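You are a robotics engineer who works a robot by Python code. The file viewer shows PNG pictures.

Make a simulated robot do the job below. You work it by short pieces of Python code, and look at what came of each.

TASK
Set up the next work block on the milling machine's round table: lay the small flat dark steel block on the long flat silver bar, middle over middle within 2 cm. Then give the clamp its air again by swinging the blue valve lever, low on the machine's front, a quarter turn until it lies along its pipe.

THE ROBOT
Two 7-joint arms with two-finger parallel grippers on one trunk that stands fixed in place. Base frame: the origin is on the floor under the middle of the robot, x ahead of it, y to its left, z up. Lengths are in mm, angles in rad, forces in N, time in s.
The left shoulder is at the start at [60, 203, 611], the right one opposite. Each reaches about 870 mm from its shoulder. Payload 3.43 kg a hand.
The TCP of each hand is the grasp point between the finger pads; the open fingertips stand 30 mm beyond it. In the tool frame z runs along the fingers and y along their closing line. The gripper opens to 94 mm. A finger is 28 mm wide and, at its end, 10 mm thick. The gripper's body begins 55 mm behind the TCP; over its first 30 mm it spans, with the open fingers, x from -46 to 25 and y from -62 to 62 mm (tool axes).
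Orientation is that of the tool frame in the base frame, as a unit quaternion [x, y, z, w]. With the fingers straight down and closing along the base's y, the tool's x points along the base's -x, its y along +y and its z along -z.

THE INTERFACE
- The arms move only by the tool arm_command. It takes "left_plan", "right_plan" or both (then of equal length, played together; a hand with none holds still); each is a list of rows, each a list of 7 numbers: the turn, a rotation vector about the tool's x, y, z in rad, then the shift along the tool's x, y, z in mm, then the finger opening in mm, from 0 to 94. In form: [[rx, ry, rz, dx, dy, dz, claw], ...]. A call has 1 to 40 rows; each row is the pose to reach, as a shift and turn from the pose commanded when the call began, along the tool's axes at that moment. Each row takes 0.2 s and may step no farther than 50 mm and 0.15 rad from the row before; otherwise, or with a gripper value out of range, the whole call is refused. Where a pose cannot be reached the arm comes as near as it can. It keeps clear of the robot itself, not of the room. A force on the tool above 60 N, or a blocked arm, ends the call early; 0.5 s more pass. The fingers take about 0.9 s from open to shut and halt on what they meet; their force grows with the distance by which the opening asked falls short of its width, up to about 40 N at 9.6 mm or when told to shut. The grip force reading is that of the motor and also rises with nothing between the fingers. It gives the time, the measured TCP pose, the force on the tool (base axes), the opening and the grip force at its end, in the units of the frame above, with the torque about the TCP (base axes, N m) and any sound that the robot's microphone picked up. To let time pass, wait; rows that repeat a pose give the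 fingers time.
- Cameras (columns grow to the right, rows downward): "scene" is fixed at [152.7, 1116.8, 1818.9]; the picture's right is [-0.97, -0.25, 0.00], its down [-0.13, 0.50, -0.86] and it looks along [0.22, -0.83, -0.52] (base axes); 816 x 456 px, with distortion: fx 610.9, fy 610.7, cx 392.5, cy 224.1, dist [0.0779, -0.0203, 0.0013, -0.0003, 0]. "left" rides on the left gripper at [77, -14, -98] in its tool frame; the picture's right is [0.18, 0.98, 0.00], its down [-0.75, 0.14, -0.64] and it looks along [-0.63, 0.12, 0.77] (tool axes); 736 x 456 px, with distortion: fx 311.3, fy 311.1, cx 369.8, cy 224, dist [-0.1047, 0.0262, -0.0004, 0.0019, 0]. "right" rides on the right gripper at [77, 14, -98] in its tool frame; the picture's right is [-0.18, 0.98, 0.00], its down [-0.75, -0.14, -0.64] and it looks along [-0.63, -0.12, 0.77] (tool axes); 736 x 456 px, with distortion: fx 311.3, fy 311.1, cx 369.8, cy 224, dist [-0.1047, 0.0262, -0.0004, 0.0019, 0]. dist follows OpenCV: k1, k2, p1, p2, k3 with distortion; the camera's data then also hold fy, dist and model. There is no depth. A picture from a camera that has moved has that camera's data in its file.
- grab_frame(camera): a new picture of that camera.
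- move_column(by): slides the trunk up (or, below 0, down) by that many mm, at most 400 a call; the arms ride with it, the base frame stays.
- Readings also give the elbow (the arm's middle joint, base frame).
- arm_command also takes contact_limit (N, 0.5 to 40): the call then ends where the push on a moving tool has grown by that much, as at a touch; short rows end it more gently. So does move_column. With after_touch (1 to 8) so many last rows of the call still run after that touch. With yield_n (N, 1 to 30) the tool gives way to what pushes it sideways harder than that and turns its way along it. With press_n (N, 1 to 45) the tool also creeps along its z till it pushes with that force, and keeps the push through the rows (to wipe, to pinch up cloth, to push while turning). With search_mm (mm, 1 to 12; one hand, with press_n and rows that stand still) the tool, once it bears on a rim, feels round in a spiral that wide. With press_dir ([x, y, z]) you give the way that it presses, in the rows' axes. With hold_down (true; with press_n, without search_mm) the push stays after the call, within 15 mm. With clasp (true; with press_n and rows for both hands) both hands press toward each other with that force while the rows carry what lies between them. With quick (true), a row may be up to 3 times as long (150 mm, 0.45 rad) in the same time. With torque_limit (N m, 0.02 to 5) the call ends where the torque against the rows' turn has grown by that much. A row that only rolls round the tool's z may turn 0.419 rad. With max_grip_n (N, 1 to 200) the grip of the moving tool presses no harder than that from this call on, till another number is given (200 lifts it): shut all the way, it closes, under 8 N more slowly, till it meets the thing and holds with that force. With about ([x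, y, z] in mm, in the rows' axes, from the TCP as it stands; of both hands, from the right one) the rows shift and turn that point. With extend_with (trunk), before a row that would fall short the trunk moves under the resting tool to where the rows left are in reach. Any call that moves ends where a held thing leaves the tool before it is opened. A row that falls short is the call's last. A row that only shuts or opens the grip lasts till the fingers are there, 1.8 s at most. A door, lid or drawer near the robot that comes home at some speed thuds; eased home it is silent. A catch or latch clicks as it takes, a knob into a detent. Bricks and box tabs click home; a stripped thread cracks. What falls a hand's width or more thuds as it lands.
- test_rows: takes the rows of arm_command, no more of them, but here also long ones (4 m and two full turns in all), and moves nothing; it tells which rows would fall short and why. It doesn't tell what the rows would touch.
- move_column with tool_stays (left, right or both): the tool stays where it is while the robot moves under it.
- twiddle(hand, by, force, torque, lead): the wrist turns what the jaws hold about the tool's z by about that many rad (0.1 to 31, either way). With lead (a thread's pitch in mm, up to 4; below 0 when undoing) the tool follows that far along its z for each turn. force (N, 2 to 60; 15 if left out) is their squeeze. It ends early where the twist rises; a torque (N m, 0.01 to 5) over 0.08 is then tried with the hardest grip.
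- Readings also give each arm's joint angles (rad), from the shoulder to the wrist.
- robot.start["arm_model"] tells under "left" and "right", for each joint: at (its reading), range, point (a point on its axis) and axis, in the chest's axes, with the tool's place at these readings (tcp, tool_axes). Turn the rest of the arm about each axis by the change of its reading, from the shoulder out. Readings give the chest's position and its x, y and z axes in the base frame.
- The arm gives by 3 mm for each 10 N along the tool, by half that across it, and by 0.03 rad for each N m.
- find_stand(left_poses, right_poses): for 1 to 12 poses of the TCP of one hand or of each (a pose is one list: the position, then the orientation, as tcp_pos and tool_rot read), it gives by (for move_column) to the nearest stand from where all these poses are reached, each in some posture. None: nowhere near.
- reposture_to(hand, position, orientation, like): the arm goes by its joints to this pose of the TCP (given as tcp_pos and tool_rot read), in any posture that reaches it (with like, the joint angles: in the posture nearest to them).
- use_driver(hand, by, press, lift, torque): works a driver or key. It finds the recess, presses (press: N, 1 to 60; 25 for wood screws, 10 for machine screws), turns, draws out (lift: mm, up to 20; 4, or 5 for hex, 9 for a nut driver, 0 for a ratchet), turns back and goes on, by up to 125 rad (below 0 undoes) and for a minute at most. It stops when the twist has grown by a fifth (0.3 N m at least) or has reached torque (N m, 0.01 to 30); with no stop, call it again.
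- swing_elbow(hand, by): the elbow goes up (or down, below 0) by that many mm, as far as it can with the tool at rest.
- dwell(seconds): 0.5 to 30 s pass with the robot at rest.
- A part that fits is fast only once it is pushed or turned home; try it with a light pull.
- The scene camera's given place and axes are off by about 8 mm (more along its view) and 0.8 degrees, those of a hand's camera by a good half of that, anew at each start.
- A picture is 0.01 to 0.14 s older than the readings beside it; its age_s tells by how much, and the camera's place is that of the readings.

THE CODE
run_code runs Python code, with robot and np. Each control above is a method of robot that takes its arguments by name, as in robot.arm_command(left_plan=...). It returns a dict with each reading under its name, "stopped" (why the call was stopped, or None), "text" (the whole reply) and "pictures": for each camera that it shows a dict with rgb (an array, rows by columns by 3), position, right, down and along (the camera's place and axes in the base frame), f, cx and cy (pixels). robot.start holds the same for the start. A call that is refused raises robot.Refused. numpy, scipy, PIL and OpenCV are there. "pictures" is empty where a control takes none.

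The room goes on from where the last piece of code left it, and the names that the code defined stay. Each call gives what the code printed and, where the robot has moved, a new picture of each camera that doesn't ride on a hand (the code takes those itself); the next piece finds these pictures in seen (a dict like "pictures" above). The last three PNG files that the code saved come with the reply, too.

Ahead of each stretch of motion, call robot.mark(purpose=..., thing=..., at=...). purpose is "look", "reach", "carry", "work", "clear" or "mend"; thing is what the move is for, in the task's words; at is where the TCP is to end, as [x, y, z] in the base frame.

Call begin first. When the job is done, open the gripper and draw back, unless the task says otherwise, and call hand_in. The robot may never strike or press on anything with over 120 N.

Request:
begin()

```text
The code runs in /workdir/runs/start0.
t: 0.0
left_tcp_pos: [424.7, 201.3, 896.6]
left_tool_rot: [-0.001, 1.0, 0.0, 0.0]
left_wrist_force: [0.4, 0.0, -0.4]
left_moment: [-0.02, 0.01, -0.03]
left_finger_gap: 94.0
left_grip_force: 0.1
left_joint angles: [-0.581, 0.227, -0.206, 1.021, -0.309, 2.011, 0.262]
left_elbow: [161.3, 263.2, 935.6]
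right_tcp_pos: [156.7, -471.3, 855.7]
right_tool_rot: [0.0, 1.0, 0.0, -0.001]
right_wrist_force: [0.0, -0.4, -0.2]
right_moment: [0.02, 0.0, 0.04]
right_finger_gap: 93.9
right_grip_force: 0.1
right_joint angles: [1.29, -0.475, 0.188, 1.492, -0.07, 1.801, -1.136]
right_elbow: [32.4, -198.6, 952.9]
trunk travel left (down, up): [-166.0, 84.0]
chest position: [0.5, -0.9, 608.9]
chest axes: [[1.0, 0.0, -0.0013], [0.0, 1.0, 0.0003], [0.0013, -0.0003, 1.0]]
at 0 s; pictures: scene
```

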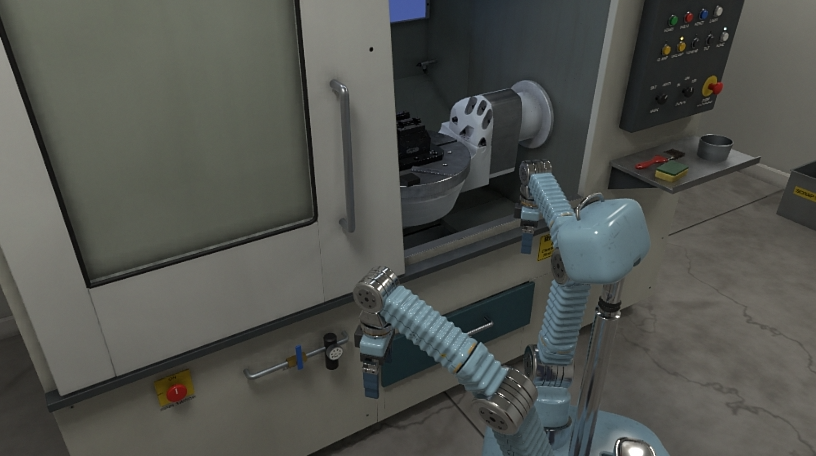

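```python
from PIL import Image
import cv2
print(robot.start.keys())
print(robot.start['arm_model'])
pics={}
for c in ['scene','left','right']:
    r=robot.grab_frame(camera=c)
    p=r['pictures'][c]; pics[c]=p
    print(c,{k:v for k,v in p.items() if k!='rgb'})
    im=Image.fromarray(p['rgb'])
    im.resize((im.width*2,im.height*2),Image.LANCZOS).save(c+'.png')
```

```text
dict_keys(['stopped', 'text', 't', 'left_tcp_pos', 'left_tool_rot', 'left_wrist_force', 'left_moment', 'left_finger_gap', 'left_grip_force', 'left_joint angles', 'left_elbow', 'right_tcp_pos', 'right_tool_rot', 'right_wrist_force', 'right_moment', 'right_finger_gap', 'right_grip_force', 'right_joint angles', 'right_elbow', 'trunk travel left (down, up)', 'chest position', 'chest axes', 'pictures', 'arm_model'])
{'left': {'at': [-0.58207, 0.22759, -0.2056, 1.02172, -0.30892, 2.0101, 0.26232], 'range': [[-2.25147, 2.25147], [-1.46608, 2.05949], [-2.56563, 2.56563], [0.03491, 2.56563], [-2.86234, 2.86234], [-2.00713, 2.00713], [-3.00197, 3.00197]], 'point': [[59.4, 147.5, -151.0], [59.2, 203.0, 1.1], [78.5, 225.5, 99.7], [156.7, 262.9, 326.7], [233.7, 253.7, 401.5], [421.8, 203.2, 493.6], [422.0, 203.2, 423.6]], 'axis': [[-0.0012, 0.3432, 0.9393], [0.5501, 0.7846, -0.286], [-0.1873, -0.2179, -0.9579], [0.3724, 0.8866, -0.2745], [-0.8731, 0.2344, -0.4275], [0.2592, 0.9658, 0.0003], [-0.0023, 0.0003, 1.0]], 'slides': [False, False, False, False, False, False, False], 'tcp': [422.3, 203.1, 288.6], 'tool_axes': [[-1.0, -0.0002, -0.0023], [-0.0002, 1.0, -0.0003], [0.0023, -0.0003, -1.0]]}, 'right': {'at': [1.2905, -0.47456, 0.18762, 1.49226, -0.06946, 1.80101, -1.13638], 'range': [[-2.25147, 2.25147], [-1.46608, 2.05949], [-2.56563, 2.56563], [0.03491, 2.56563], [-2.86234, 2.86234], [-2.00713, 2.00713], [-3.00197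, 3.00197]], 'point': [[59.4, -147.2, -150.9], [59.2, -202.6, 1.2], [46.1, -191.5, 102.7], [30.8, -198.3, 345.1], [66.4, -281.3, 403.8], [154.7, -471.5, 453.2], [154.8, -471.6, 383.2]], 'axis': [[0.0012, 0.3426, -0.9395], [0.9609, 0.2598, 0.096], [-0.1276, 0.1078, 0.986], [0.8982, 0.4343, 0.0688], [0.4095, -0.8831, 0.2291], [0.9071, 0.4209, 0.0012], [0.0015, -0.0003, -1.0]], 'slides': [False, False, False, False, False, False, False], 'tcp': [155.0, -471.6, 248.2], 'tool_axes': [[-1.0, 0.0, -0.0015], [0.0, 1.0, -0.0003], [0.0015, -0.0003, -1.0]]}}
scene {'position': array([ 152.7, 1116.8, 1818.9]), 'right': array([-0.9679, -0.2513,  0.    ]), 'down': array([-0.1298,  0.5   , -0.8562]), 'along': array([ 0.2152, -0.8287, -0.5166]), 'f': 610.9, 'cx': 392.5, 'cy': 224.1, 'fy': 610.7, 'dist': array([ 0.0779, -0.0203,  0.0013, -0.0003,  0.    ]), 'model': 'radial', 'age_s': 0.119}
left {'position': array([347.2, 188.5, 994.1]), 'right': array([-1.853e-01,  9.827e-01,  4.000e-04]), 'down': array([0.7535, 0.1418, 0.642 ]), 'along': array([ 0.6308,  0.1193, -0.7667]), 'f': 311.3, 'cx': 369.8, 'cy': 224.0, 'fy': 311.1, 'dist': array([-0.1047,  0.0262, -0.0004,  0.0019,  0.    ]), 'model': 'radial', 'age_s': 0.114}
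right {'position': array([  79.9, -456.9,  953.7]), 'right': array([0.1847, 0.9828, 0.    ]), 'down': array([ 0.7545, -0.1418,  0.6409]), 'along': array([ 0.6298, -0.1184, -0.7677]), 'f': 311.3, 'cx': 369.8, 'cy': 224.0, 'fy': 311.1, 'dist': array([-0.1047,  0.0262, -0.0004,  0.0019,  0.    ]), 'model': 'radial', 'age_s': 0.101}
at 0 s; pictures: scene.png, left.png, right.png
```

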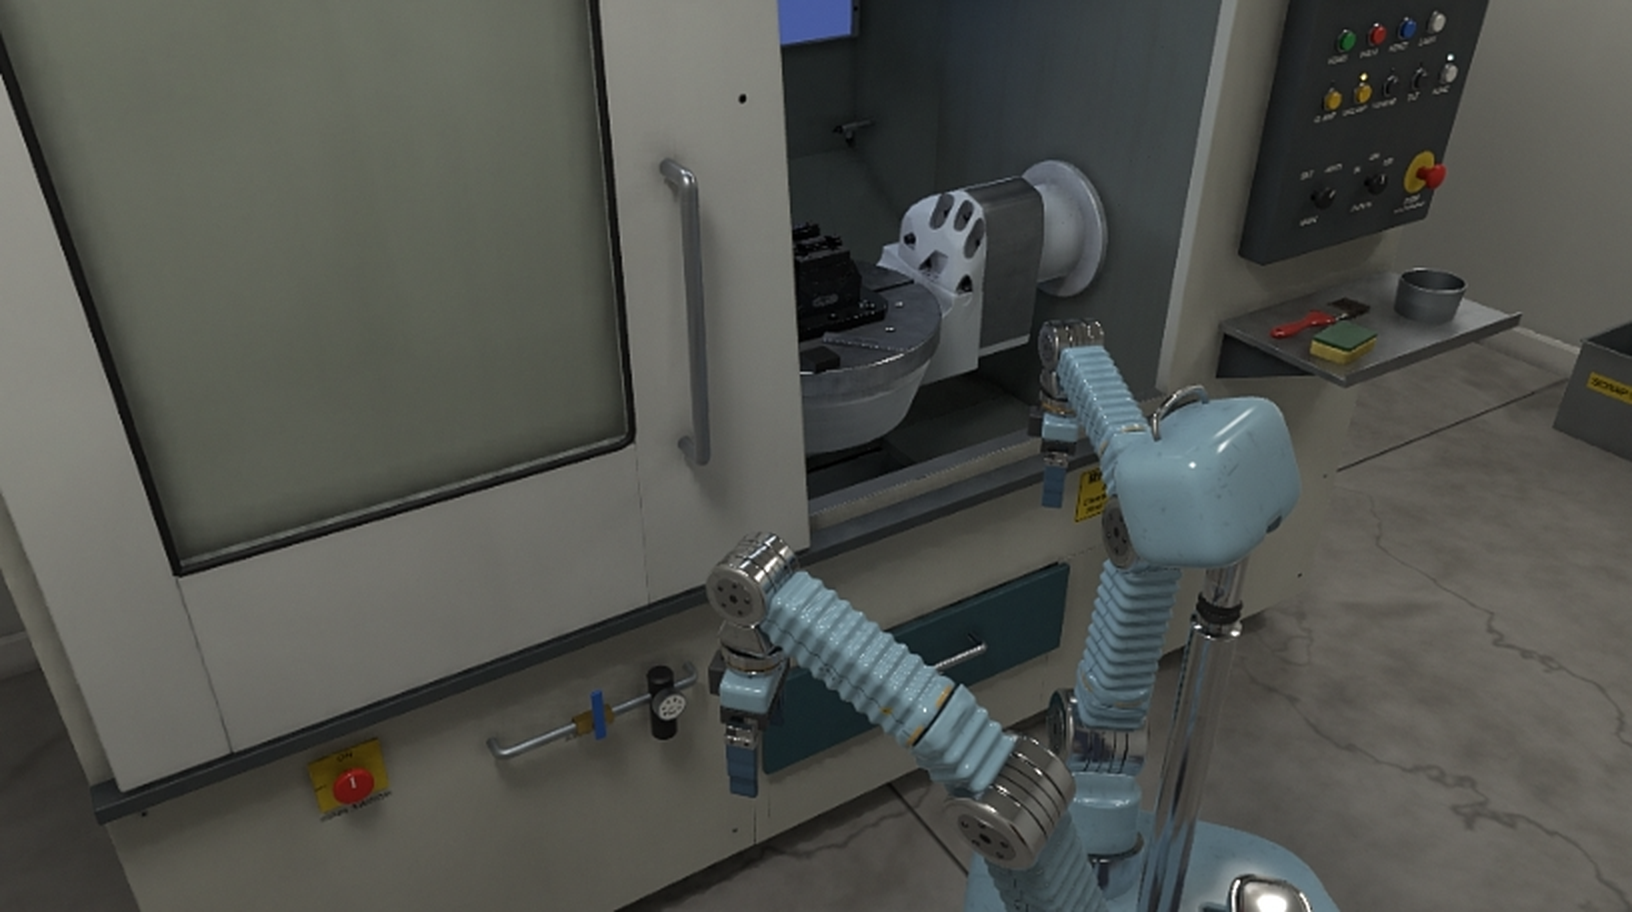

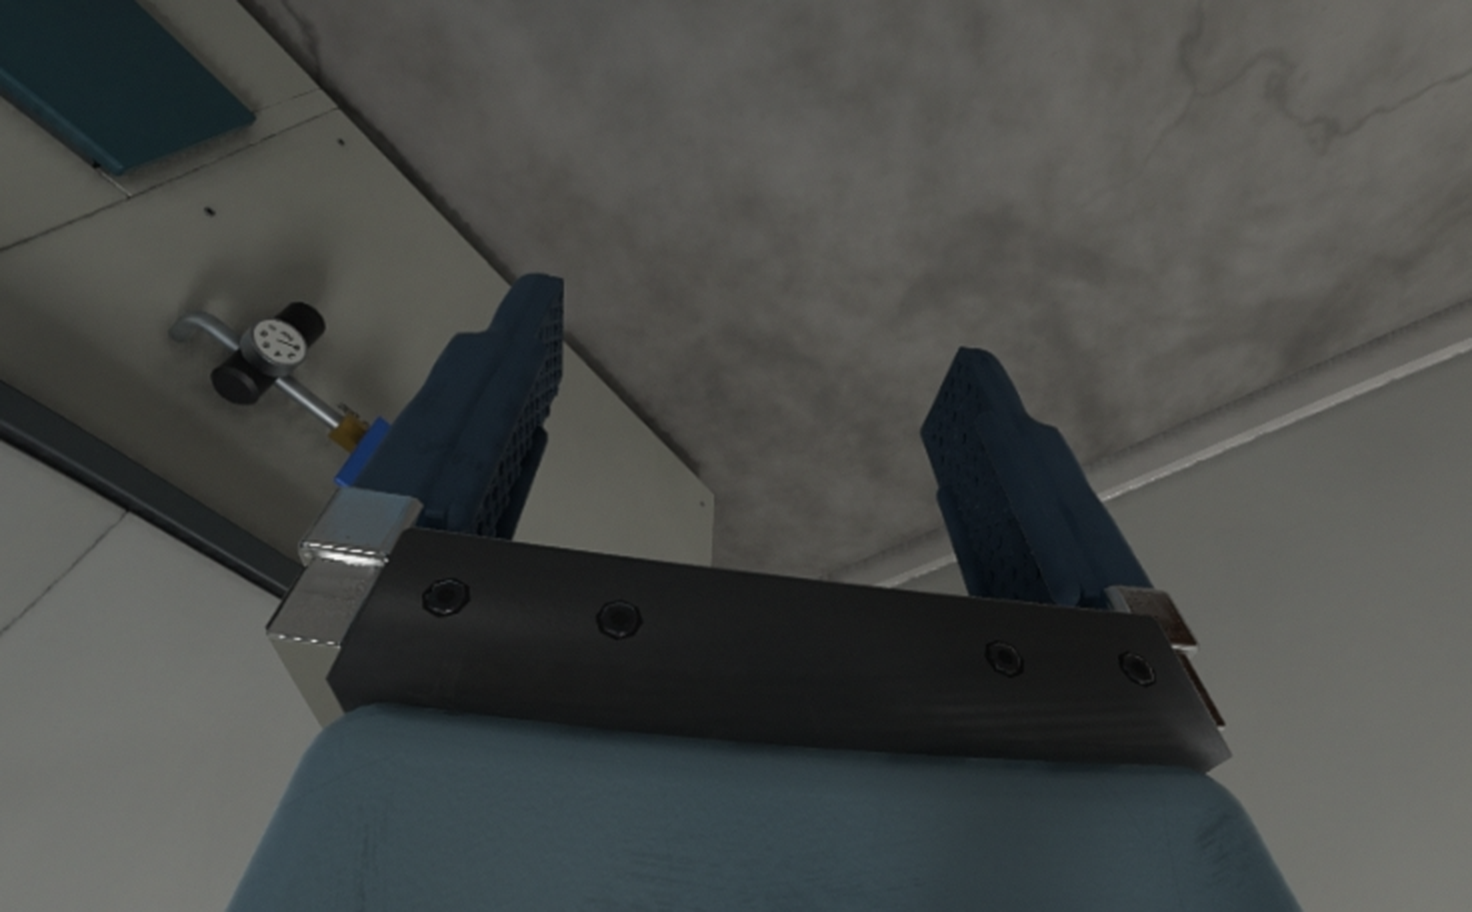

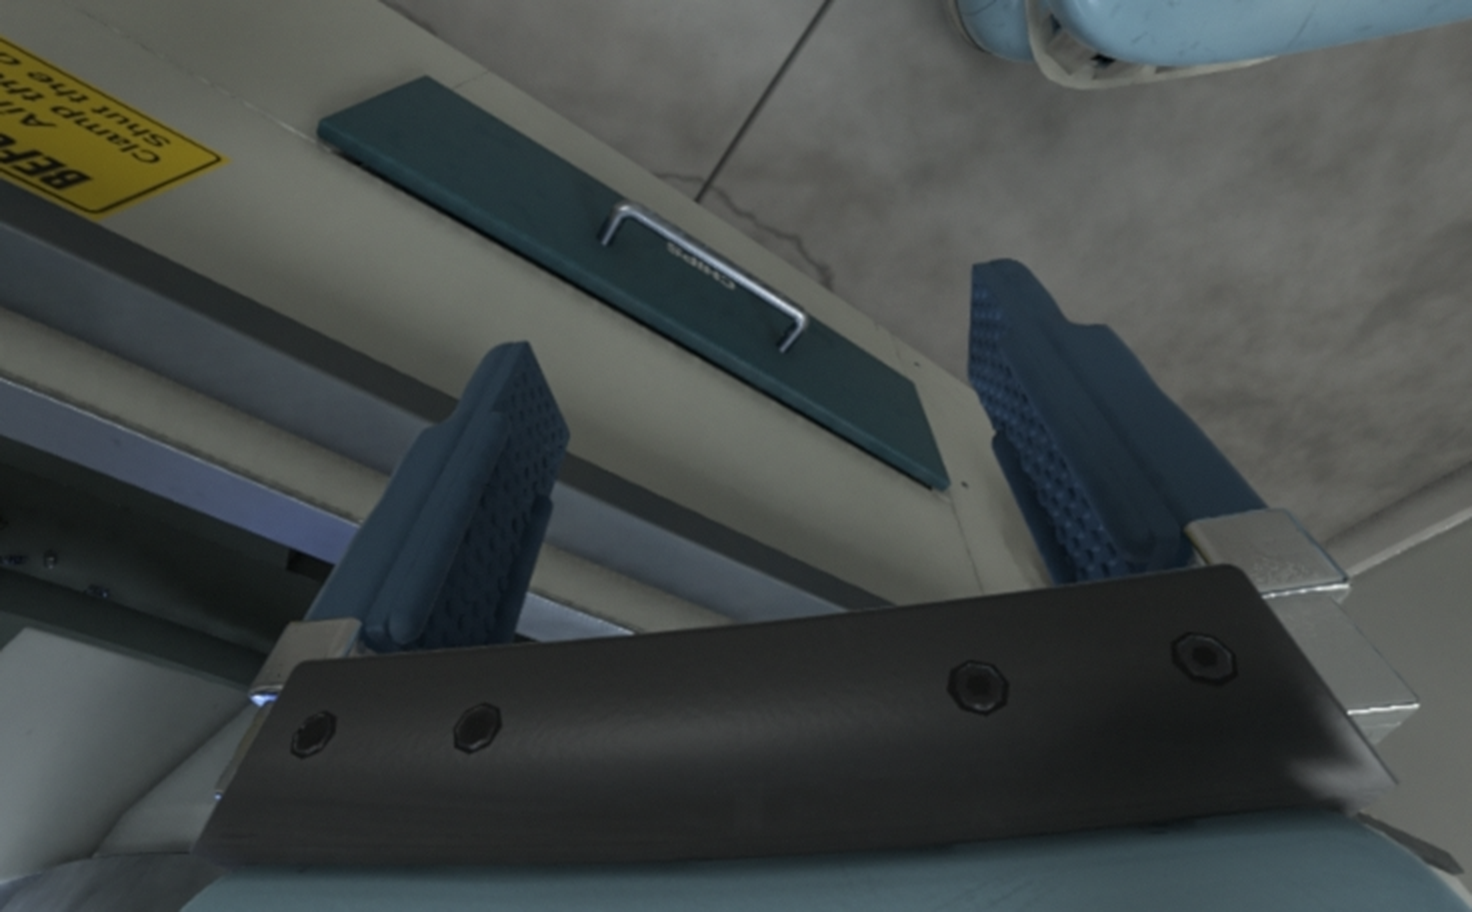

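```python
from scipy.spatial.transform import Rotation as Rot
def K(p): return np.array([[p['f'],0,p['cx']],[0,p.get('fy',p['f']),p['cy']],[0,0,1.]])
def Rm(p): return np.array([p['right'],p['down'],p['along']]).T
def ray(p,u,v):
    n=cv2.undistortPointsIter(np.array([[[u,v]]],float),K(p),np.array(p['dist'],float),None,None,(3,100,1e-9))[0,0]
    d=Rm(p)@np.array([n[0],n[1],1]); return np.array(p['position'],float),d/np.linalg.norm(d)
def proj(p,X):
    X=np.atleast_2d(np.array(X,float)); c=(X-p['position'])@Rm(p)
    uv,_=cv2.projectPoints(c,np.zeros(3),np.zeros(3),K(p),np.array(p['dist'],float)); return uv[:,0]
def tri(obs):
    A=np.zeros((3,3));b=np.zeros(3);rs=[ray(*o) for o in obs]
    for o,d in rs:
        M=np.eye(3)-np.outer(d,d);A+=M;b+=M@o
    X=np.linalg.solve(A,b)
    return X,[round(float(np.linalg.norm(np.cross(X-o,d))),1) for o,d in rs]
def onplane(p,u,v,P0,n):
    o,d=ray(p,u,v);n=np.array(n,float);return o+d*((np.array(P0)-o)@n)/(d@n)
def onz(p,u,v,z): return onplane(p,u,v,[0,0,z],[0,0,1])
def crop(p,u0,v0,u1,v1,s,name,gamma=1.0,grid=True):
    a=p['rgb'][v0:v1,u0:u1].astype(float)/255
    a=(a**gamma*255).astype(np.uint8)
    a=cv2.resize(a,None,fx=s,fy=s,interpolation=cv2.INTER_CUBIC)
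    if grid:
        st=10 if (u1-u0)<200 else 50
        for u in range((u0//st+1)*st,u1,st):
            x=int((u-u0+.5)*s);cv2.line(a,(x,0),(x,8),(255,255,0),1);cv2.putText(a,str(u),(x-12,20),0,0.4,(255,255,0),1)
        for v in range((v0//st+1)*st,v1,st):
            y=int((v-v0+.5)*s);cv2.line(a,(0,y),(8,y),(255,255,0),1);cv2.putText(a,str(v),(10,y+4),0,0.4,(255,255,0),1)
    Image.fromarray(a).save(name)
np.set_printoptions(precision=3,suppress=True)
S=pics['scene'];L=pics['left'];Rr=pics['right']
crop(S,380,90,500,230,8,'a.png',0.6)
crop(S,235,320,395,400,8,'b.png',0.7)
crop(L,60,130,220,270,7,'c.png',0.7)
```

```text
at 0 s; pictures: a.png, b.png, c.png
```

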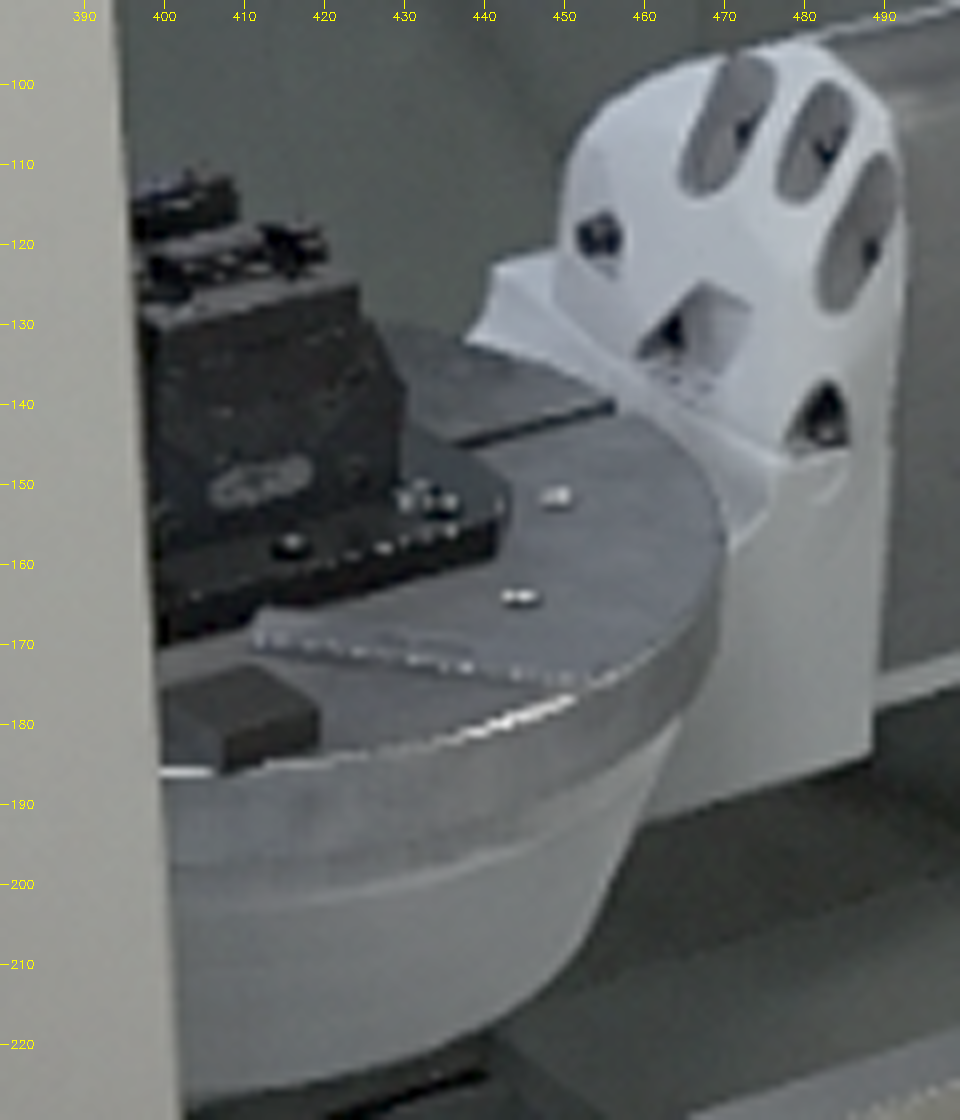

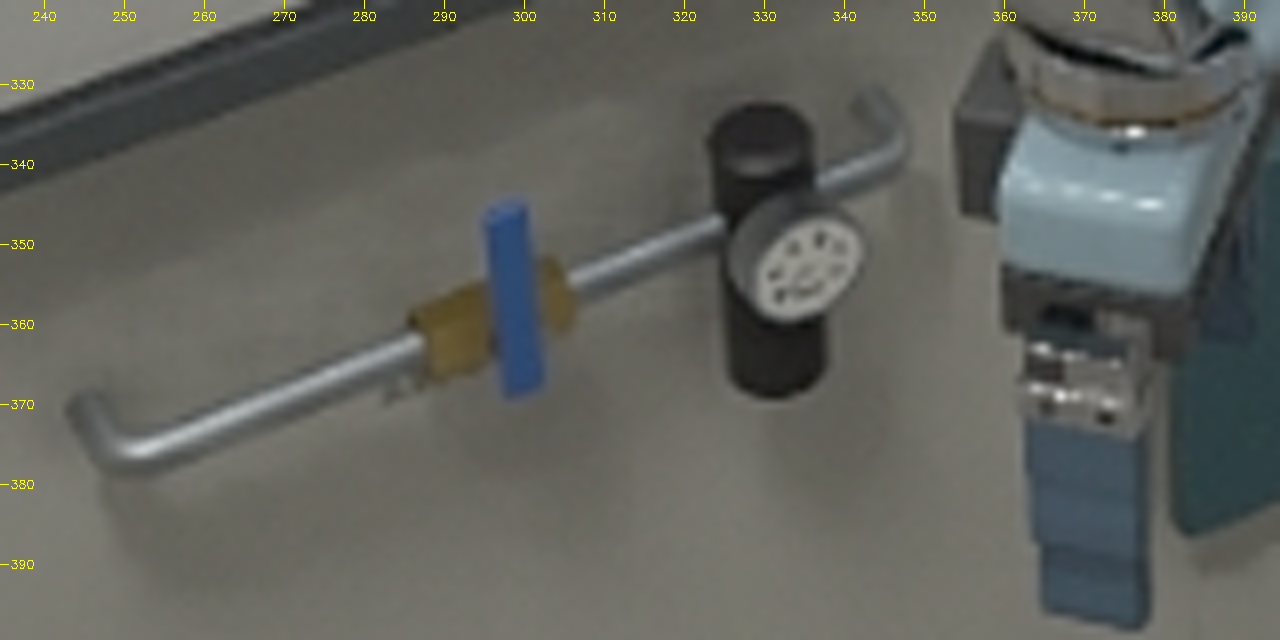

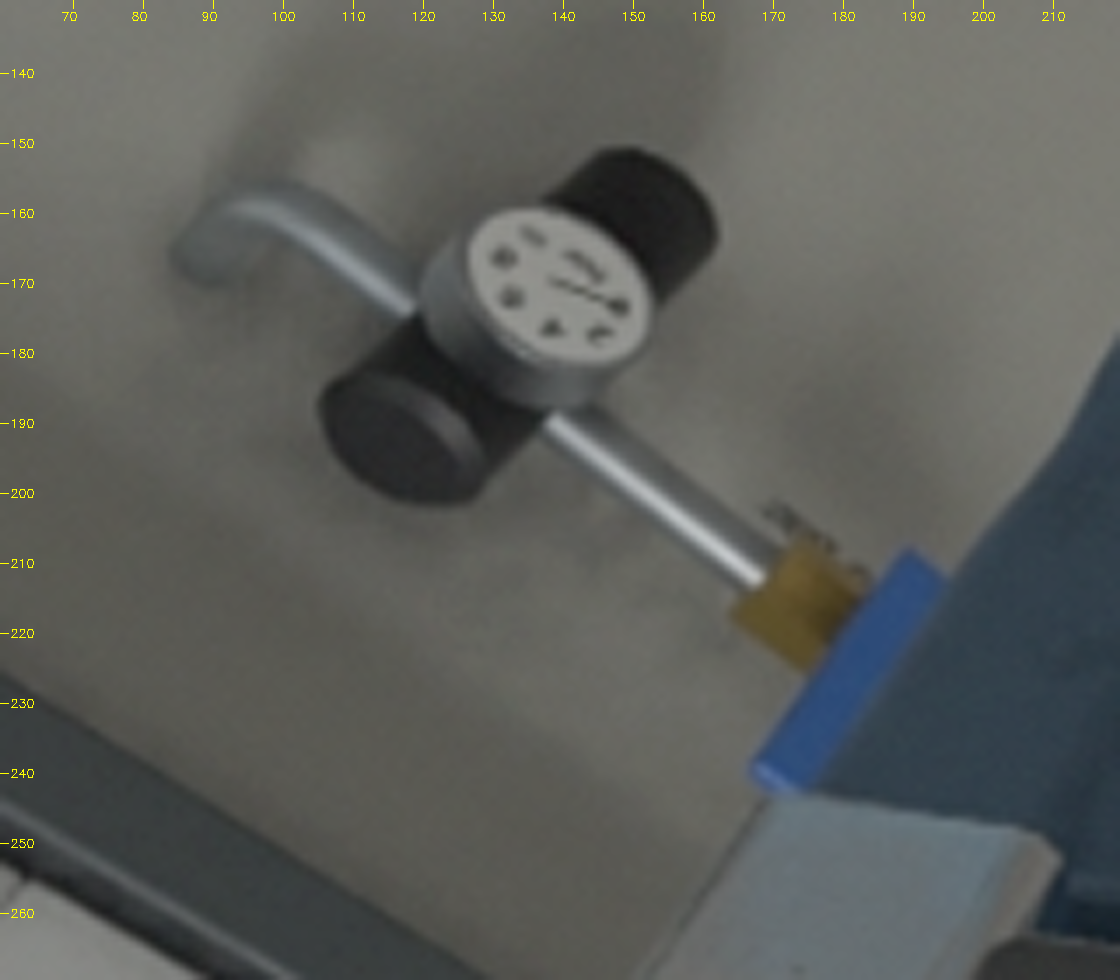

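```python
pts={
'gauge':[(S,335.3,353),(L,139.6,170.5)],
'lever_top':[(S,298,346.2),(L,171,240)],
'lever_bot':[(S,300,368.7),(L,192.5,210)],
'pipe_in':[(S,343,332.5),(L,88.5,166)],
'drawer_TL':[(S,383,385.5),(L,126.5,59.5),(Rr,456,190)],
'drawer_BR':[(S,529,323),(Rr,213.5,38)],
'drawer_TR':[(S,534,283),(Rr,160,61.5)],
'drawer_TL2':[(L,60,84.5),(Rr,474.5,241.5)],
'screw':[(S,367.5,415),(L,170.5,71)],
'handleR':[(S,491,324),(Rr,312,104.5)],
'label_BL':[(S,537.5,261),(Rr,115,80)],
'label_TL':[(S,540.5,236.5),(Rr,48,110)],
}
P={}
for k,o in pts.items():
    P[k],e=tri(o);print(k,P[k],e)
print(proj(S,[[424.7,201.3+52,866.6],[424.7,201.3-52,866.6],[156.7,-471.3+52,825.7],[156.7,-471.3-52,825.7]]))
crop(S,380,130,620,330,5,'a.png',0.7)
crop(Rr,0,0,368,456,3,'b.png',0.6)
```

```text
gauge [ 649.272 -133.359  575.897] [0.2, 0.2]
lever_top [733.809 -69.577 638.623] [0.4, 0.4]
lever_bot [734.042 -68.267 556.276] [0.7, 0.7]
pipe_in [ 655.607 -222.24   575.868] [0.5, 0.5]
drawer_TL [ 563.586 -318.798  279.894] [5.2, 6.7, 2.3]
drawer_BR [ 106.384 -774.731  280.006] [2.3, 2.3]
drawer_TR [ 108.647 -785.434  461.48 ] [2.2, 2.2]
drawer_TL2 [ 571.224 -318.411  465.483] [0.2, 0.2]
screw [ 604.366 -267.569  190.863] [5.6, 5.6]
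handleR [ 239.756 -591.937  397.558] [3.5, 3.5]
label_BL [ 107.788 -796.243  553.317] [2.7, 2.7]
label_TL [ 109.279 -801.504  655.548] [2.4, 2.4]
[[370.012 393.279]
 [383.355 358.527]
 [523.618 252.2  ]
 [526.129 233.891]]
at 0 s; pictures: a.png, b.png
```

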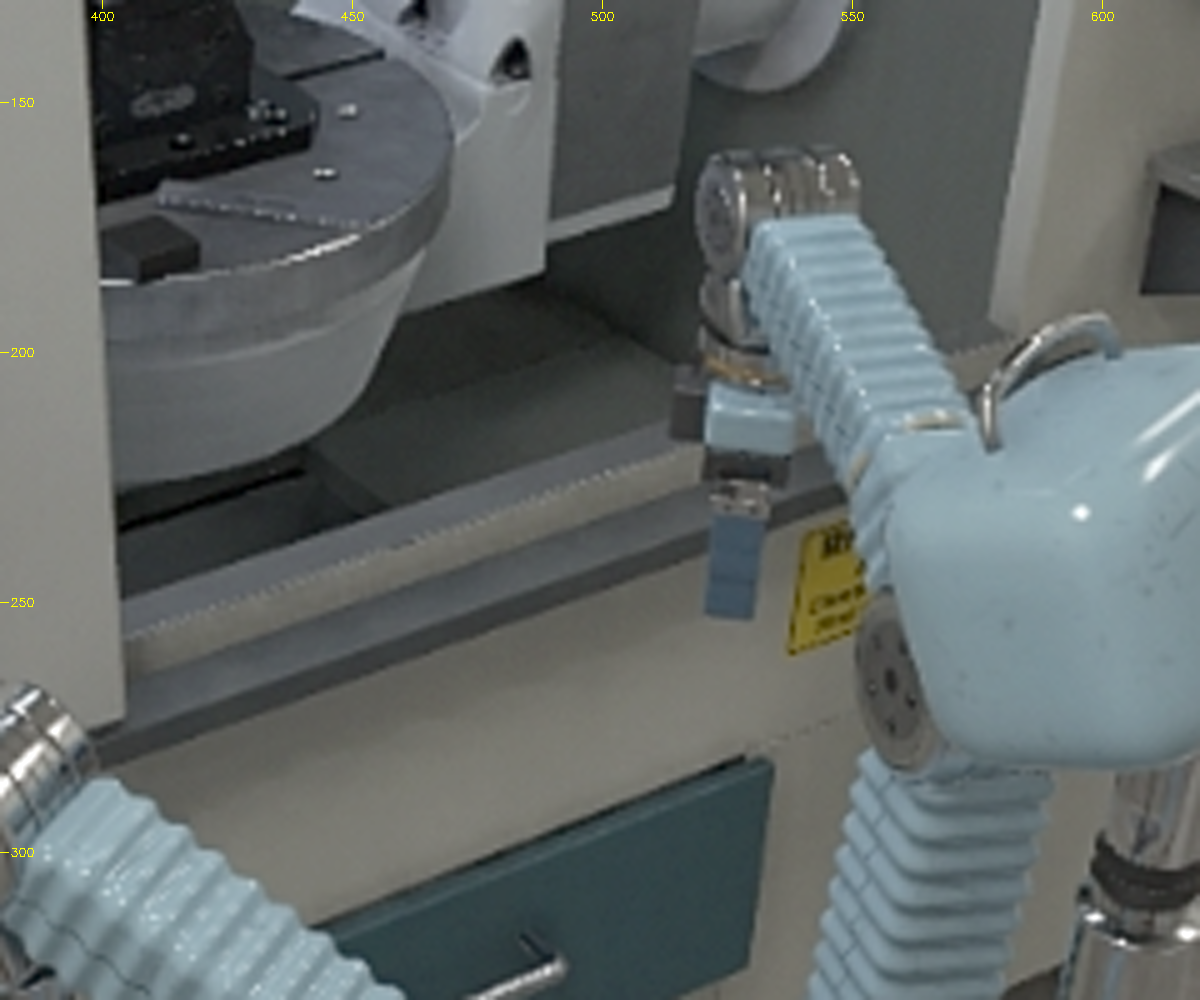

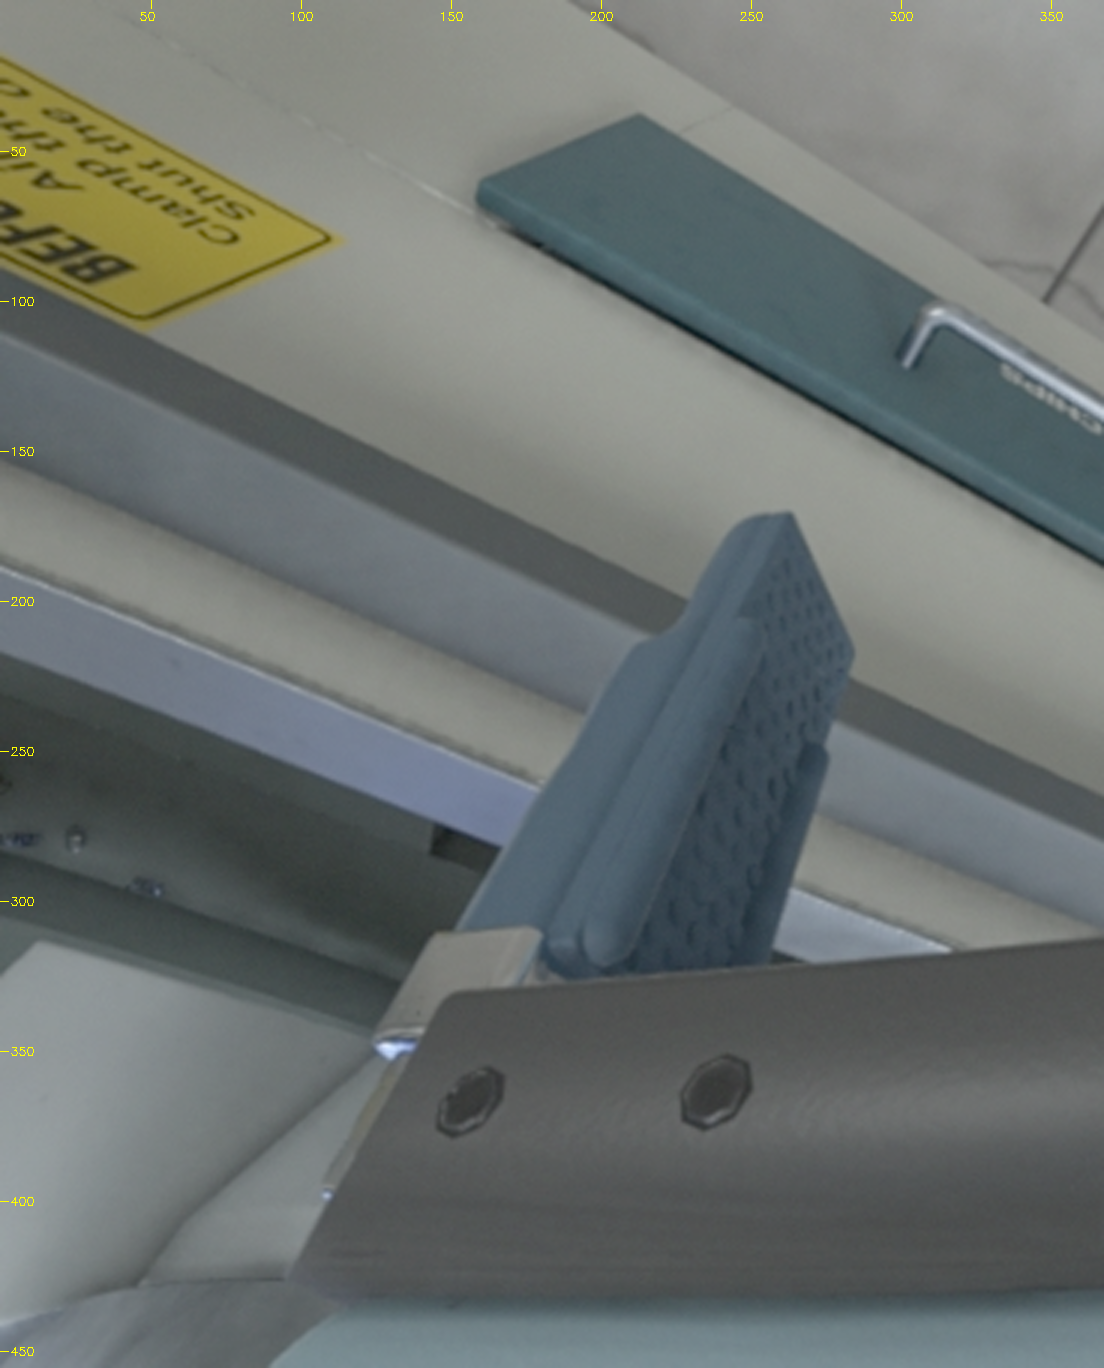

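```python
ang=np.radians(45.5)
A_=np.array([np.cos(ang),np.sin(ang),0]);D_=np.array([np.sin(ang),-np.cos(ang),0]);Z_=np.array([0,0,1.])
def m(X): X=np.array(X);return np.array([X@A_,X@D_,X[2]])
def b(a,d,z): return a*A_+d*D_+z*Z_
for k in P: print(k,m(P[k]))
for d in (580,600,620):
    print('door edge',d,m(onplane(S,404,273,D_*d,D_)),m(onplane(S,389,0,D_*d,D_)))
print('jamb',m(onplane(S,582,197,D_*632,D_)),m(onplane(S,617,0,D_*632,D_)))
print('sill',m(onplane(S,405,257,D_*632,D_)),m(onplane(Rr,0,189,D_*632,D_)),m(onplane(Rr,175,260,D_*632,D_)))
print('handle',m(onplane(S,351,230,D_*545,D_)),m(onplane(S,344,88,D_*545,D_)))
for z in (850,900,920,950,1000):
    print(z,'block',onz(S,408,177,z+20),m(onz(S,408,177,z+20)),'bar',m(onz(S,412,167.5,z+8)),m(onz(S,457,173,z+8)))
rim=[(400,186),(420,184.3),(440,181),(450,177.5),(460,172),(467,165),(470,157),(467,149),(462,144),(450,137),(438,132.5)]
for z in (850,880,900,920,950):
    Q=np.array([m(onz(S,u,v,z)) for u,v in rim])
    c=np.linalg.lstsq(np.c_[2*Q[:,:2],np.ones(len(Q))],(Q[:,:2]**2).sum(1),rcond=None)[0]
    rad=np.sqrt(c[2]+c[0]**2+c[1]**2)
    print(z,c[:2],rad)
```

```text
gauge [359.963 556.566 575.897]
lever_top [464.708 572.157 638.623]
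lever_bot [465.805 571.405 556.276]
pipe_in [301.008 623.382 575.868]
drawer_TL [167.64  625.426 279.894]
drawer_BR [-478.012  618.895  280.006]
drawer_TR [-484.059  628.01   461.48 ]
drawer_TL2 [173.27  630.603 465.483]
screw [232.762 618.606 190.863]
handleR [-254.152  585.9    397.558]
label_BL [-492.371  634.974  553.317]
label_TL [-495.078  639.725  655.548]
door edge 580 [111.997 580.    754.45 ] [ 161.046  580.    1532.696]
door edge 600 [ 99.37  600.    737.471] [ 149.202  600.    1528.131]
door edge 620 [ 86.744 620.    720.493] [ 137.358  620.    1523.566]
jamb [-666.888  632.     769.035] [-655.399  632.    1436.245]
sill [ 76.233 632.    769.106] [-441.56  632.    773.17] [-305.286  632.     773.329]
handle [299.02  545.    982.618] [ 301.531  545.    1363.344]
850 block [ 575.274 -723.03   870.   ] [-112.487  917.093  870.   ] bar [-178.036  993.963  858.   ] [-290.254  874.615  858.   ]
900 block [ 553.008 -626.085  920.   ] [-58.947 833.262 920.   ] bar [-121.755  907.179  908.   ] [-228.133  794.041  908.   ]
920 block [ 544.101 -587.307  940.   ] [-37.531 799.729 940.   ] bar [-99.242 872.465 928.   ] [-203.285  761.811  928.   ]
950 block [ 530.741 -529.139  970.   ] [ -5.407 749.43  970.   ] bar [-65.473 820.394 958.   ] [-166.012  713.466  958.   ]
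1000 block [ 508.475 -432.194 1020.   ] [  48.132  665.599 1020.   ] bar [  -9.191  733.61  1008.   ] [-103.891  632.892 1008.   ]
850 [-212.975 1127.315] 259.116261618588
880 [-178.403 1071.545] 251.09325836896568
900 [-155.355 1034.365] 245.74458953588658
920 [-132.307  997.185] 240.39592070280437
950 [-97.735 941.415] 232.3729174531839
at 0 s; pictures: none, as the robot has not moved
```

```python
crop(Rr,0,300,160,456,6,'a.png',0.6)
crop(S,392,158,468,205,16,'b.png',0.8)
X,e=tri([(S,488.6,183.7),(Rr,12,314)]);print(m(X),e)
X,e=tri([(S,464,180),(Rr,47,427)]);print(m(X),e)
for z in (880,900,920):
    Q=np.array([m(onz(S,u,v,z+18)) for u,v in [(411.5,172.7),(419.5,178),(407.5,181.5),(399,176)]]);print(Q,np.linalg.norm(np.diff(Q,axis=0),axis=1))
```

```text
[-487.125  928.298  741.114] [1.7, 1.7]
[-344.528  880.66   840.54 ] [27.9, 27.9]
[[-109.903  891.419  898.   ]
 [-111.43   844.152  898.   ]
 [ -63.543  843.114  898.   ]
 [ -60.578  891.983  898.   ]] [47.291 47.898 48.959]
[[-87.893 857.424 918.   ]
 [-89.386 811.184 918.   ]
 [-42.539 810.168 918.   ]
 [-39.639 857.976 918.   ]] [46.264 46.858 47.896]
[[-65.882 823.43  938.   ]
 [-67.342 778.216 938.   ]
 [-21.535 777.223 938.   ]
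 [-18.699 823.969 938.   ]] [45.237 45.818 46.832]
at 0 s; pictures: a.png, b.png
```

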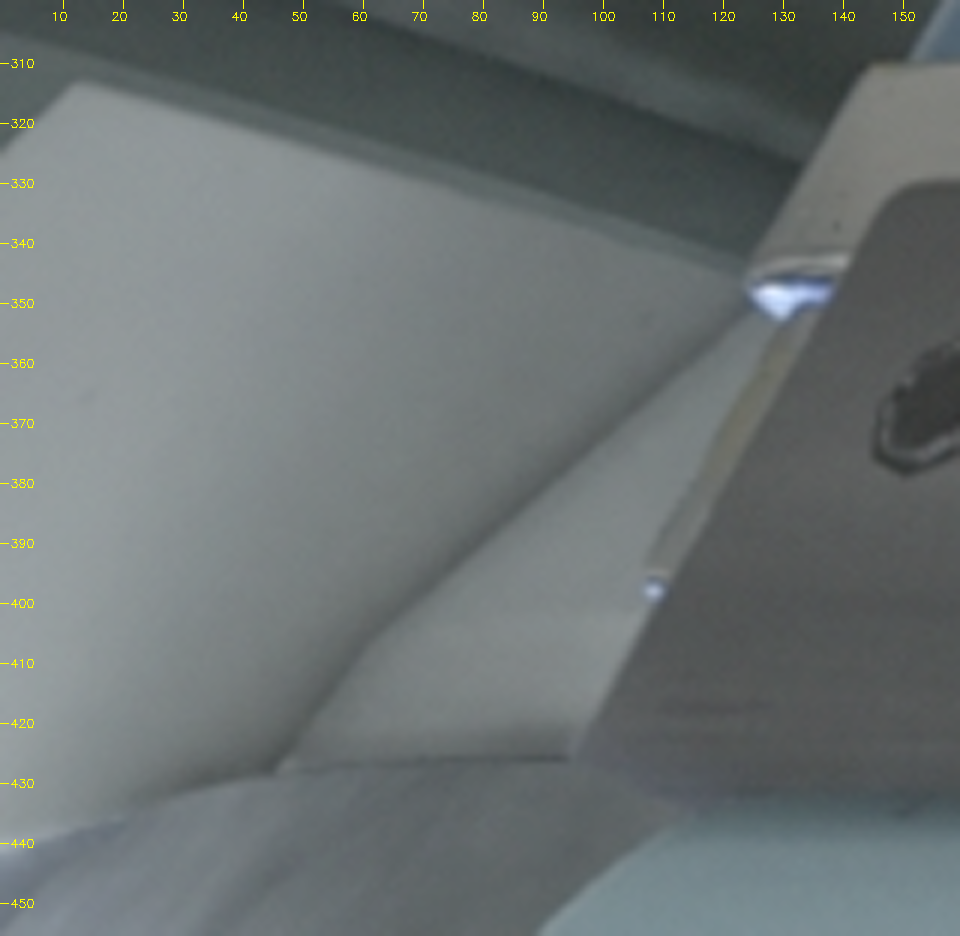

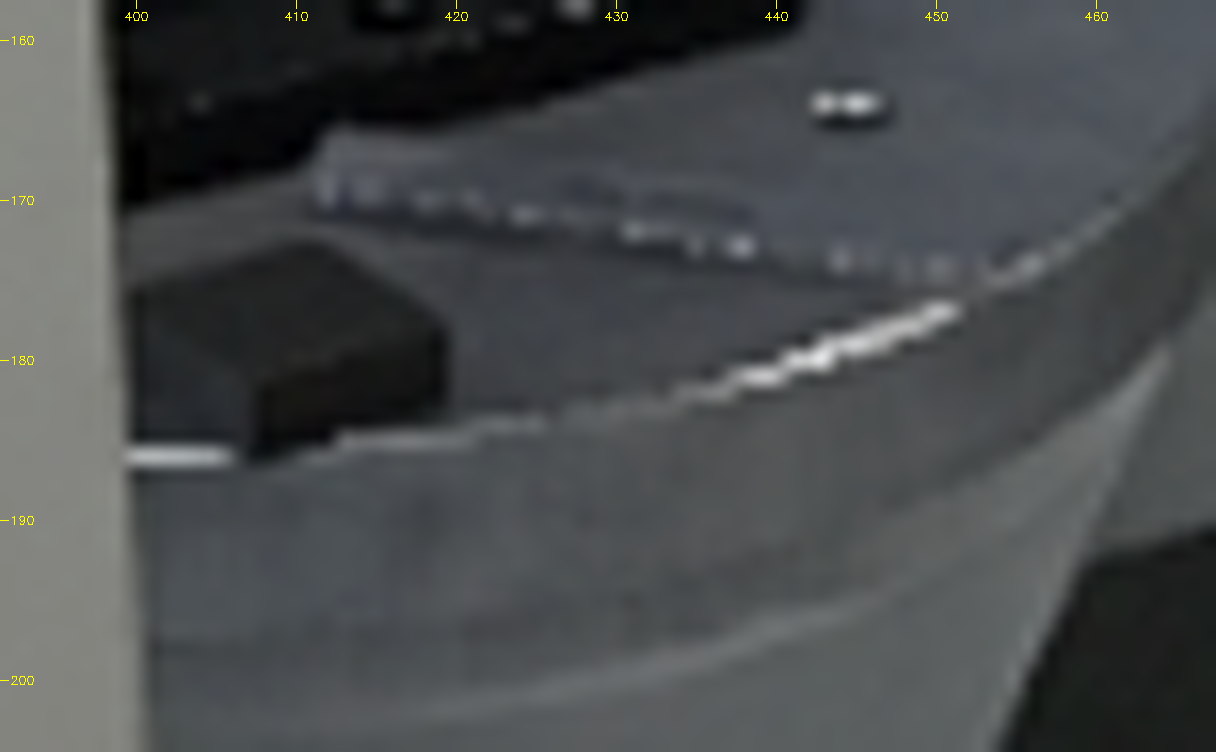

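```python
from scipy.optimize import least_squares
low_s=[(402,197.5),(420,196.5),(440,192.5),(450,189),(460,183),(464,179)]
low_r=[(0,442),(20,435),(46,428.7),(70,426.5),(94,426)]
th=np.linspace(0,2*np.pi,3000)
def circ(a,d,z,r): return np.array([b(a+r*np.cos(t),d+r*np.sin(t),z) for t in th])
def res(x):
    a,d,z,r,h=x;out=[]
    for p,pp,zz in ((S,rim,z),(S,low_s,z-h),(Rr,low_r,z-h)):
        uv=proj(p,circ(a,d,zz,r))
        for q in pp:
            i=np.argmin(np.linalg.norm(uv-q,axis=1));t=uv[(i+2)%len(th)]-uv[i-2];t/=np.linalg.norm(t)
            e=uv[i]-q;out.append(e[0]*t[1]-e[1]*t[0])
    return out
s=least_squares(res,[-160,1040,895,245,40],diff_step=1e-3);print(s.x,np.array(s.fun))
AM=robot.start['arm_model']
def fk(side,q,chest=np.array([0.5,-0.9,608.9])):
    M=AM[side];R=np.eye(3);t=np.zeros(3);ps=[]
    for i in range(7):
        p=np.array(M['point'][i]);ax=np.array(M['axis'][i]);ax/=np.linalg.norm(ax)
        ps.append(R@p+t+chest)
        Ri=Rot.from_rotvec(ax*(q[i]-M['at'][i])).as_matrix()
        t=R@(p-Ri@p)+t;R=R@Ri
    return R@np.array(M['tcp'])+t+chest,R@np.array(M['tool_axes']).T,np.array(ps)
def ik(side,pos,R,q0,cz=608.9,w=2.0):
    rg=np.array(AM[side]['range']);ch=np.array([0.5,-0.9,cz]);q0=np.clip(q0,rg[:,0]+1e-3,rg[:,1]-1e-3)
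    def f(q):
        p,Rq,_=fk(side,q,ch);return np.r_[p-pos,300*Rot.from_matrix(Rq@R.T).as_rotvec(),w*(q-q0)]
    s=least_squares(f,q0,bounds=(rg[:,0],rg[:,1]));return s.x,np.linalg.norm(s.fun[:6])
def tool(heading,tilt,roll=0):
    # heading: base azimuth of fingers; tilt from straight down; roll 0 = camera under/behind
    h=np.radians(heading);t=np.radians(tilt)
    f=np.array([np.cos(h),np.sin(h),0]);z=f*np.sin(t)-Z_*np.cos(t);y=np.array([-np.sin(h),np.cos(h),0]);x=np.cross(y,z)
    return np.array([x,y,z]).T@Rot.from_rotvec([0,0,np.radians(roll)]).as_matrix()
qR=np.array(robot.start['right_joint angles']);qL=np.array(robot.start['left_joint angles'])
```

```text
[-152.672 1056.602  895.187  266.374   33.541] [ 1.539  1.756  0.835  0.726  0.77   1.07   1.046  1.515  1.783  1.939
  1.743 -0.927 -1.395 -1.699 -1.842 -1.352 -0.698 -2.253  1.58   0.512
  0.141 -0.251]
at 0 s; pictures: none, as the robot has not moved
```

```python
def res(x):
    a,d,z,r,h=x;out=[]
    for p,pp,zz in ((S,rim,z),(S,low_s,z-h),(Rr,low_r,z-h)):
        for q in pp:
            f=lambda u,v: np.linalg.norm(m(onz(p,u,v,zz))[:2]-[a,d])-r
            e=f(*q);g=np.hypot(f(q[0]+.5,q[1])-e,f(q[0],q[1]+.5)-e)*2
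            out.append(e/g)
    return out
s=least_squares(res,[-160,1040,895,245,40]);print(s.x,np.array(s.fun))
blk=b(-70,842,908);bar=b(-180,858,916)
for cz in (609,690):
  for roll in (0,180):
    for tilt in (30,40,50,60):
        out=[]
        for X in (blk,bar):
            best=[]
            for q7 in ([0] if roll==0 else [-2.9,2.9]):
                q0=qR.copy();q0[6]=q7
                q,e=ik('right',X,tool(-44.5,tilt,roll),q0,cz);best.append((round(e,1),q))
            out.append(best)
        print(cz,roll,tilt,out)
```

```text
[-152.573 1056.088  895.338  266.141   33.622] [-1.513 -1.739 -0.83  -0.726 -0.776 -1.082 -1.067 -1.569 -1.858 -2.004
 -1.778  0.928  1.39   1.678  1.81   1.312  0.664  2.424 -1.527 -0.453
 -0.095  0.286]
609 0 30 [[(np.float64(55.4), array([ 0.406,  0.564,  0.018,  0.222, -0.474,  1.553,  0.099]))], [(np.float64(72.4), array([ 0.652,  0.515,  0.094,  0.222, -0.382,  1.51 , -0.061]))]]
609 0 40 [[(np.float64(25.9), array([ 0.399,  0.564, -0.001,  0.223, -0.476,  1.434,  0.101]))], [(np.float64(43.0), array([ 0.658,  0.514,  0.081,  0.222, -0.352,  1.39 , -0.068]))]]
609 0 50 [[(np.float64(0.2), array([ 0.434,  0.46 ,  0.106,  0.45 , -0.591,  1.211,  0.182]))], [(np.float64(13.8), array([ 0.671,  0.516,  0.088,  0.224, -0.333,  1.265, -0.076]))]]
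609 0 60 [[(np.float64(0.0), array([ 0.602,  0.261,  0.301,  0.908, -0.791,  0.854,  0.408]))], [(np.float64(0.0), array([ 0.808,  0.311,  0.255,  0.683, -0.42 ,  0.885,  0.025]))]]
609 180 30 [[(np.float64(55.4), array([ 0.489,  0.575,  0.519,  0.225, -0.906,  1.584, -3.002])), (np.float64(56.4), array([ 0.199,  0.741, -2.137,  0.319,  1.51 ,  1.646,  3.002]))], [(np.float64(75.1), array([ 0.94 ,  0.586,  1.503,  0.385, -1.551,  1.611, -3.002])), (np.float64(72.4), array([ 0.515,  0.537, -0.71 ,  0.222,  0.307,  1.507,  3.002]))]]
609 180 40 [[(np.float64(26.0), array([ 0.476,  0.571,  0.456,  0.229, -0.871,  1.461, -3.002])), (np.float64(27.1), array([ 0.176,  0.741, -2.105,  0.339,  1.474,  1.518,  3.002]))], [(np.float64(46.3), array([ 0.974,  0.583,  1.515,  0.411, -1.545,  1.486, -3.002])), (np.float64(43.0), array([ 0.533,  0.531, -0.641,  0.223,  0.275,  1.387,  3.002]))]]
609 180 50 [[(np.float64(0.2), array([ 0.441,  0.46 ,  0.126,  0.451, -0.605,  1.213, -2.956])), (np.float64(0.8), array([ 0.034,  0.651, -1.605,  0.468,  0.883,  1.247,  3.002]))], [(np.float64(17.9), array([ 1.022,  0.58 ,  1.52 ,  0.448, -1.522,  1.351, -3.002])), (np.float64(13.8), array([ 0.562,  0.528, -0.526,  0.225,  0.206,  1.261,  3.002]))]]
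609 180 60 [[(np.float64(0.0), array([ 0.616,  0.263,  0.323,  0.908, -0.802,  0.857, -2.729])), (np.float64(0.1), array([-0.307,  0.478, -1.396,  0.907,  0.414,  0.776,  3.002]))], [(np.float64(0.2), array([ 1.073,  0.362,  0.803,  0.685, -0.784,  0.946, -3.002])), (np.float64(0.1), array([ 0.428,  0.324, -0.457,  0.683,  0.033,  0.861,  3.002]))]]
690 0 30 [[(np.float64(14.1), array([ 0.461,  0.649,  0.008,  0.224, -0.423,  1.533,  0.097]))], [(np.float64(31.5), array([ 0.698,  0.601,  0.075,  0.223, -0.33 ,  1.493, -0.073]))]]
690 0 40 [[(np.float64(0.1), array([ 0.549,  0.427,  0.195,  0.697, -0.592,  1.185,  0.251]))], [(np.float64(2.2), array([ 0.71 ,  0.591,  0.088,  0.242, -0.318,  1.364, -0.076]))]]
690 0 50 [[(np.float64(0.0), array([ 0.659,  0.281,  0.295,  1.032, -0.725,  0.871,  0.416]))], [(np.float64(0.0), array([ 0.866,  0.314,  0.264,  0.849, -0.41 ,  0.892,  0.051]))]]
690 0 60 [[(np.float64(0.1), array([ 0.725,  0.195,  0.325,  1.258, -0.924,  0.605,  0.638]))], [(np.float64(0.0), array([ 0.944,  0.204,  0.289,  1.117, -0.431,  0.559,  0.116]))]]
690 180 30 [[(np.float64(14.1), array([ 0.534,  0.655,  0.469,  0.234, -0.828,  1.557, -3.002])), (np.float64(15.4), array([ 0.238,  0.815, -2.007,  0.352,  1.425,  1.611,  3.002]))], [(np.float64(35.2), array([ 0.997,  0.672,  1.519,  0.43 , -1.542,  1.591, -3.002])), (np.float64(31.5), array([ 0.594,  0.616, -0.588,  0.223,  0.253,  1.49 ,  3.002]))]]
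690 180 40 [[(np.float64(0.1), array([ 0.561,  0.428,  0.22 ,  0.697, -0.608,  1.188, -2.885])), (np.float64(0.2), array([-0.025,  0.613, -1.322,  0.697,  0.562,  1.179,  3.002]))], [(np.float64(6.9), array([ 1.048,  0.654,  1.478,  0.479, -1.468,  1.446, -3.002])), (np.float64(2.2), array([ 0.61 ,  0.6  , -0.484,  0.246,  0.183,  1.358,  3.002]))]]
690 180 50 [[(np.float64(0.0), array([ 0.676,  0.283,  0.321,  1.032, -0.738,  0.875, -2.72 ])), (np.float64(0.1), array([-0.262,  0.489, -1.309,  1.032,  0.376,  0.797,  3.002]))], [(np.float64(0.1), array([ 1.072,  0.346,  0.631,  0.849, -0.634,  0.932, -3.002])), (np.float64(0.1), array([ 0.427,  0.329, -0.476,  0.848,  0.03 ,  0.864,  3.002]))]]
690 180 60 [[(np.float64(0.1), array([ 0.743,  0.196,  0.349,  1.258, -0.933,  0.609, -2.499])), (np.float64(52.3), array([ 2.251, -0.315,  1.434,  1.526,  0.202,  0.312,  3.002]))], [(np.float64(0.0), array([ 1.003,  0.208,  0.369,  1.117, -0.473,  0.565, -3.002])), (np.float64(0.2), array([ 0.344,  0.219, -0.51 ,  1.117, -0.007,  0.53 ,  3.002]))]]
at 0 s; pictures: none, as the robot has not moved
```

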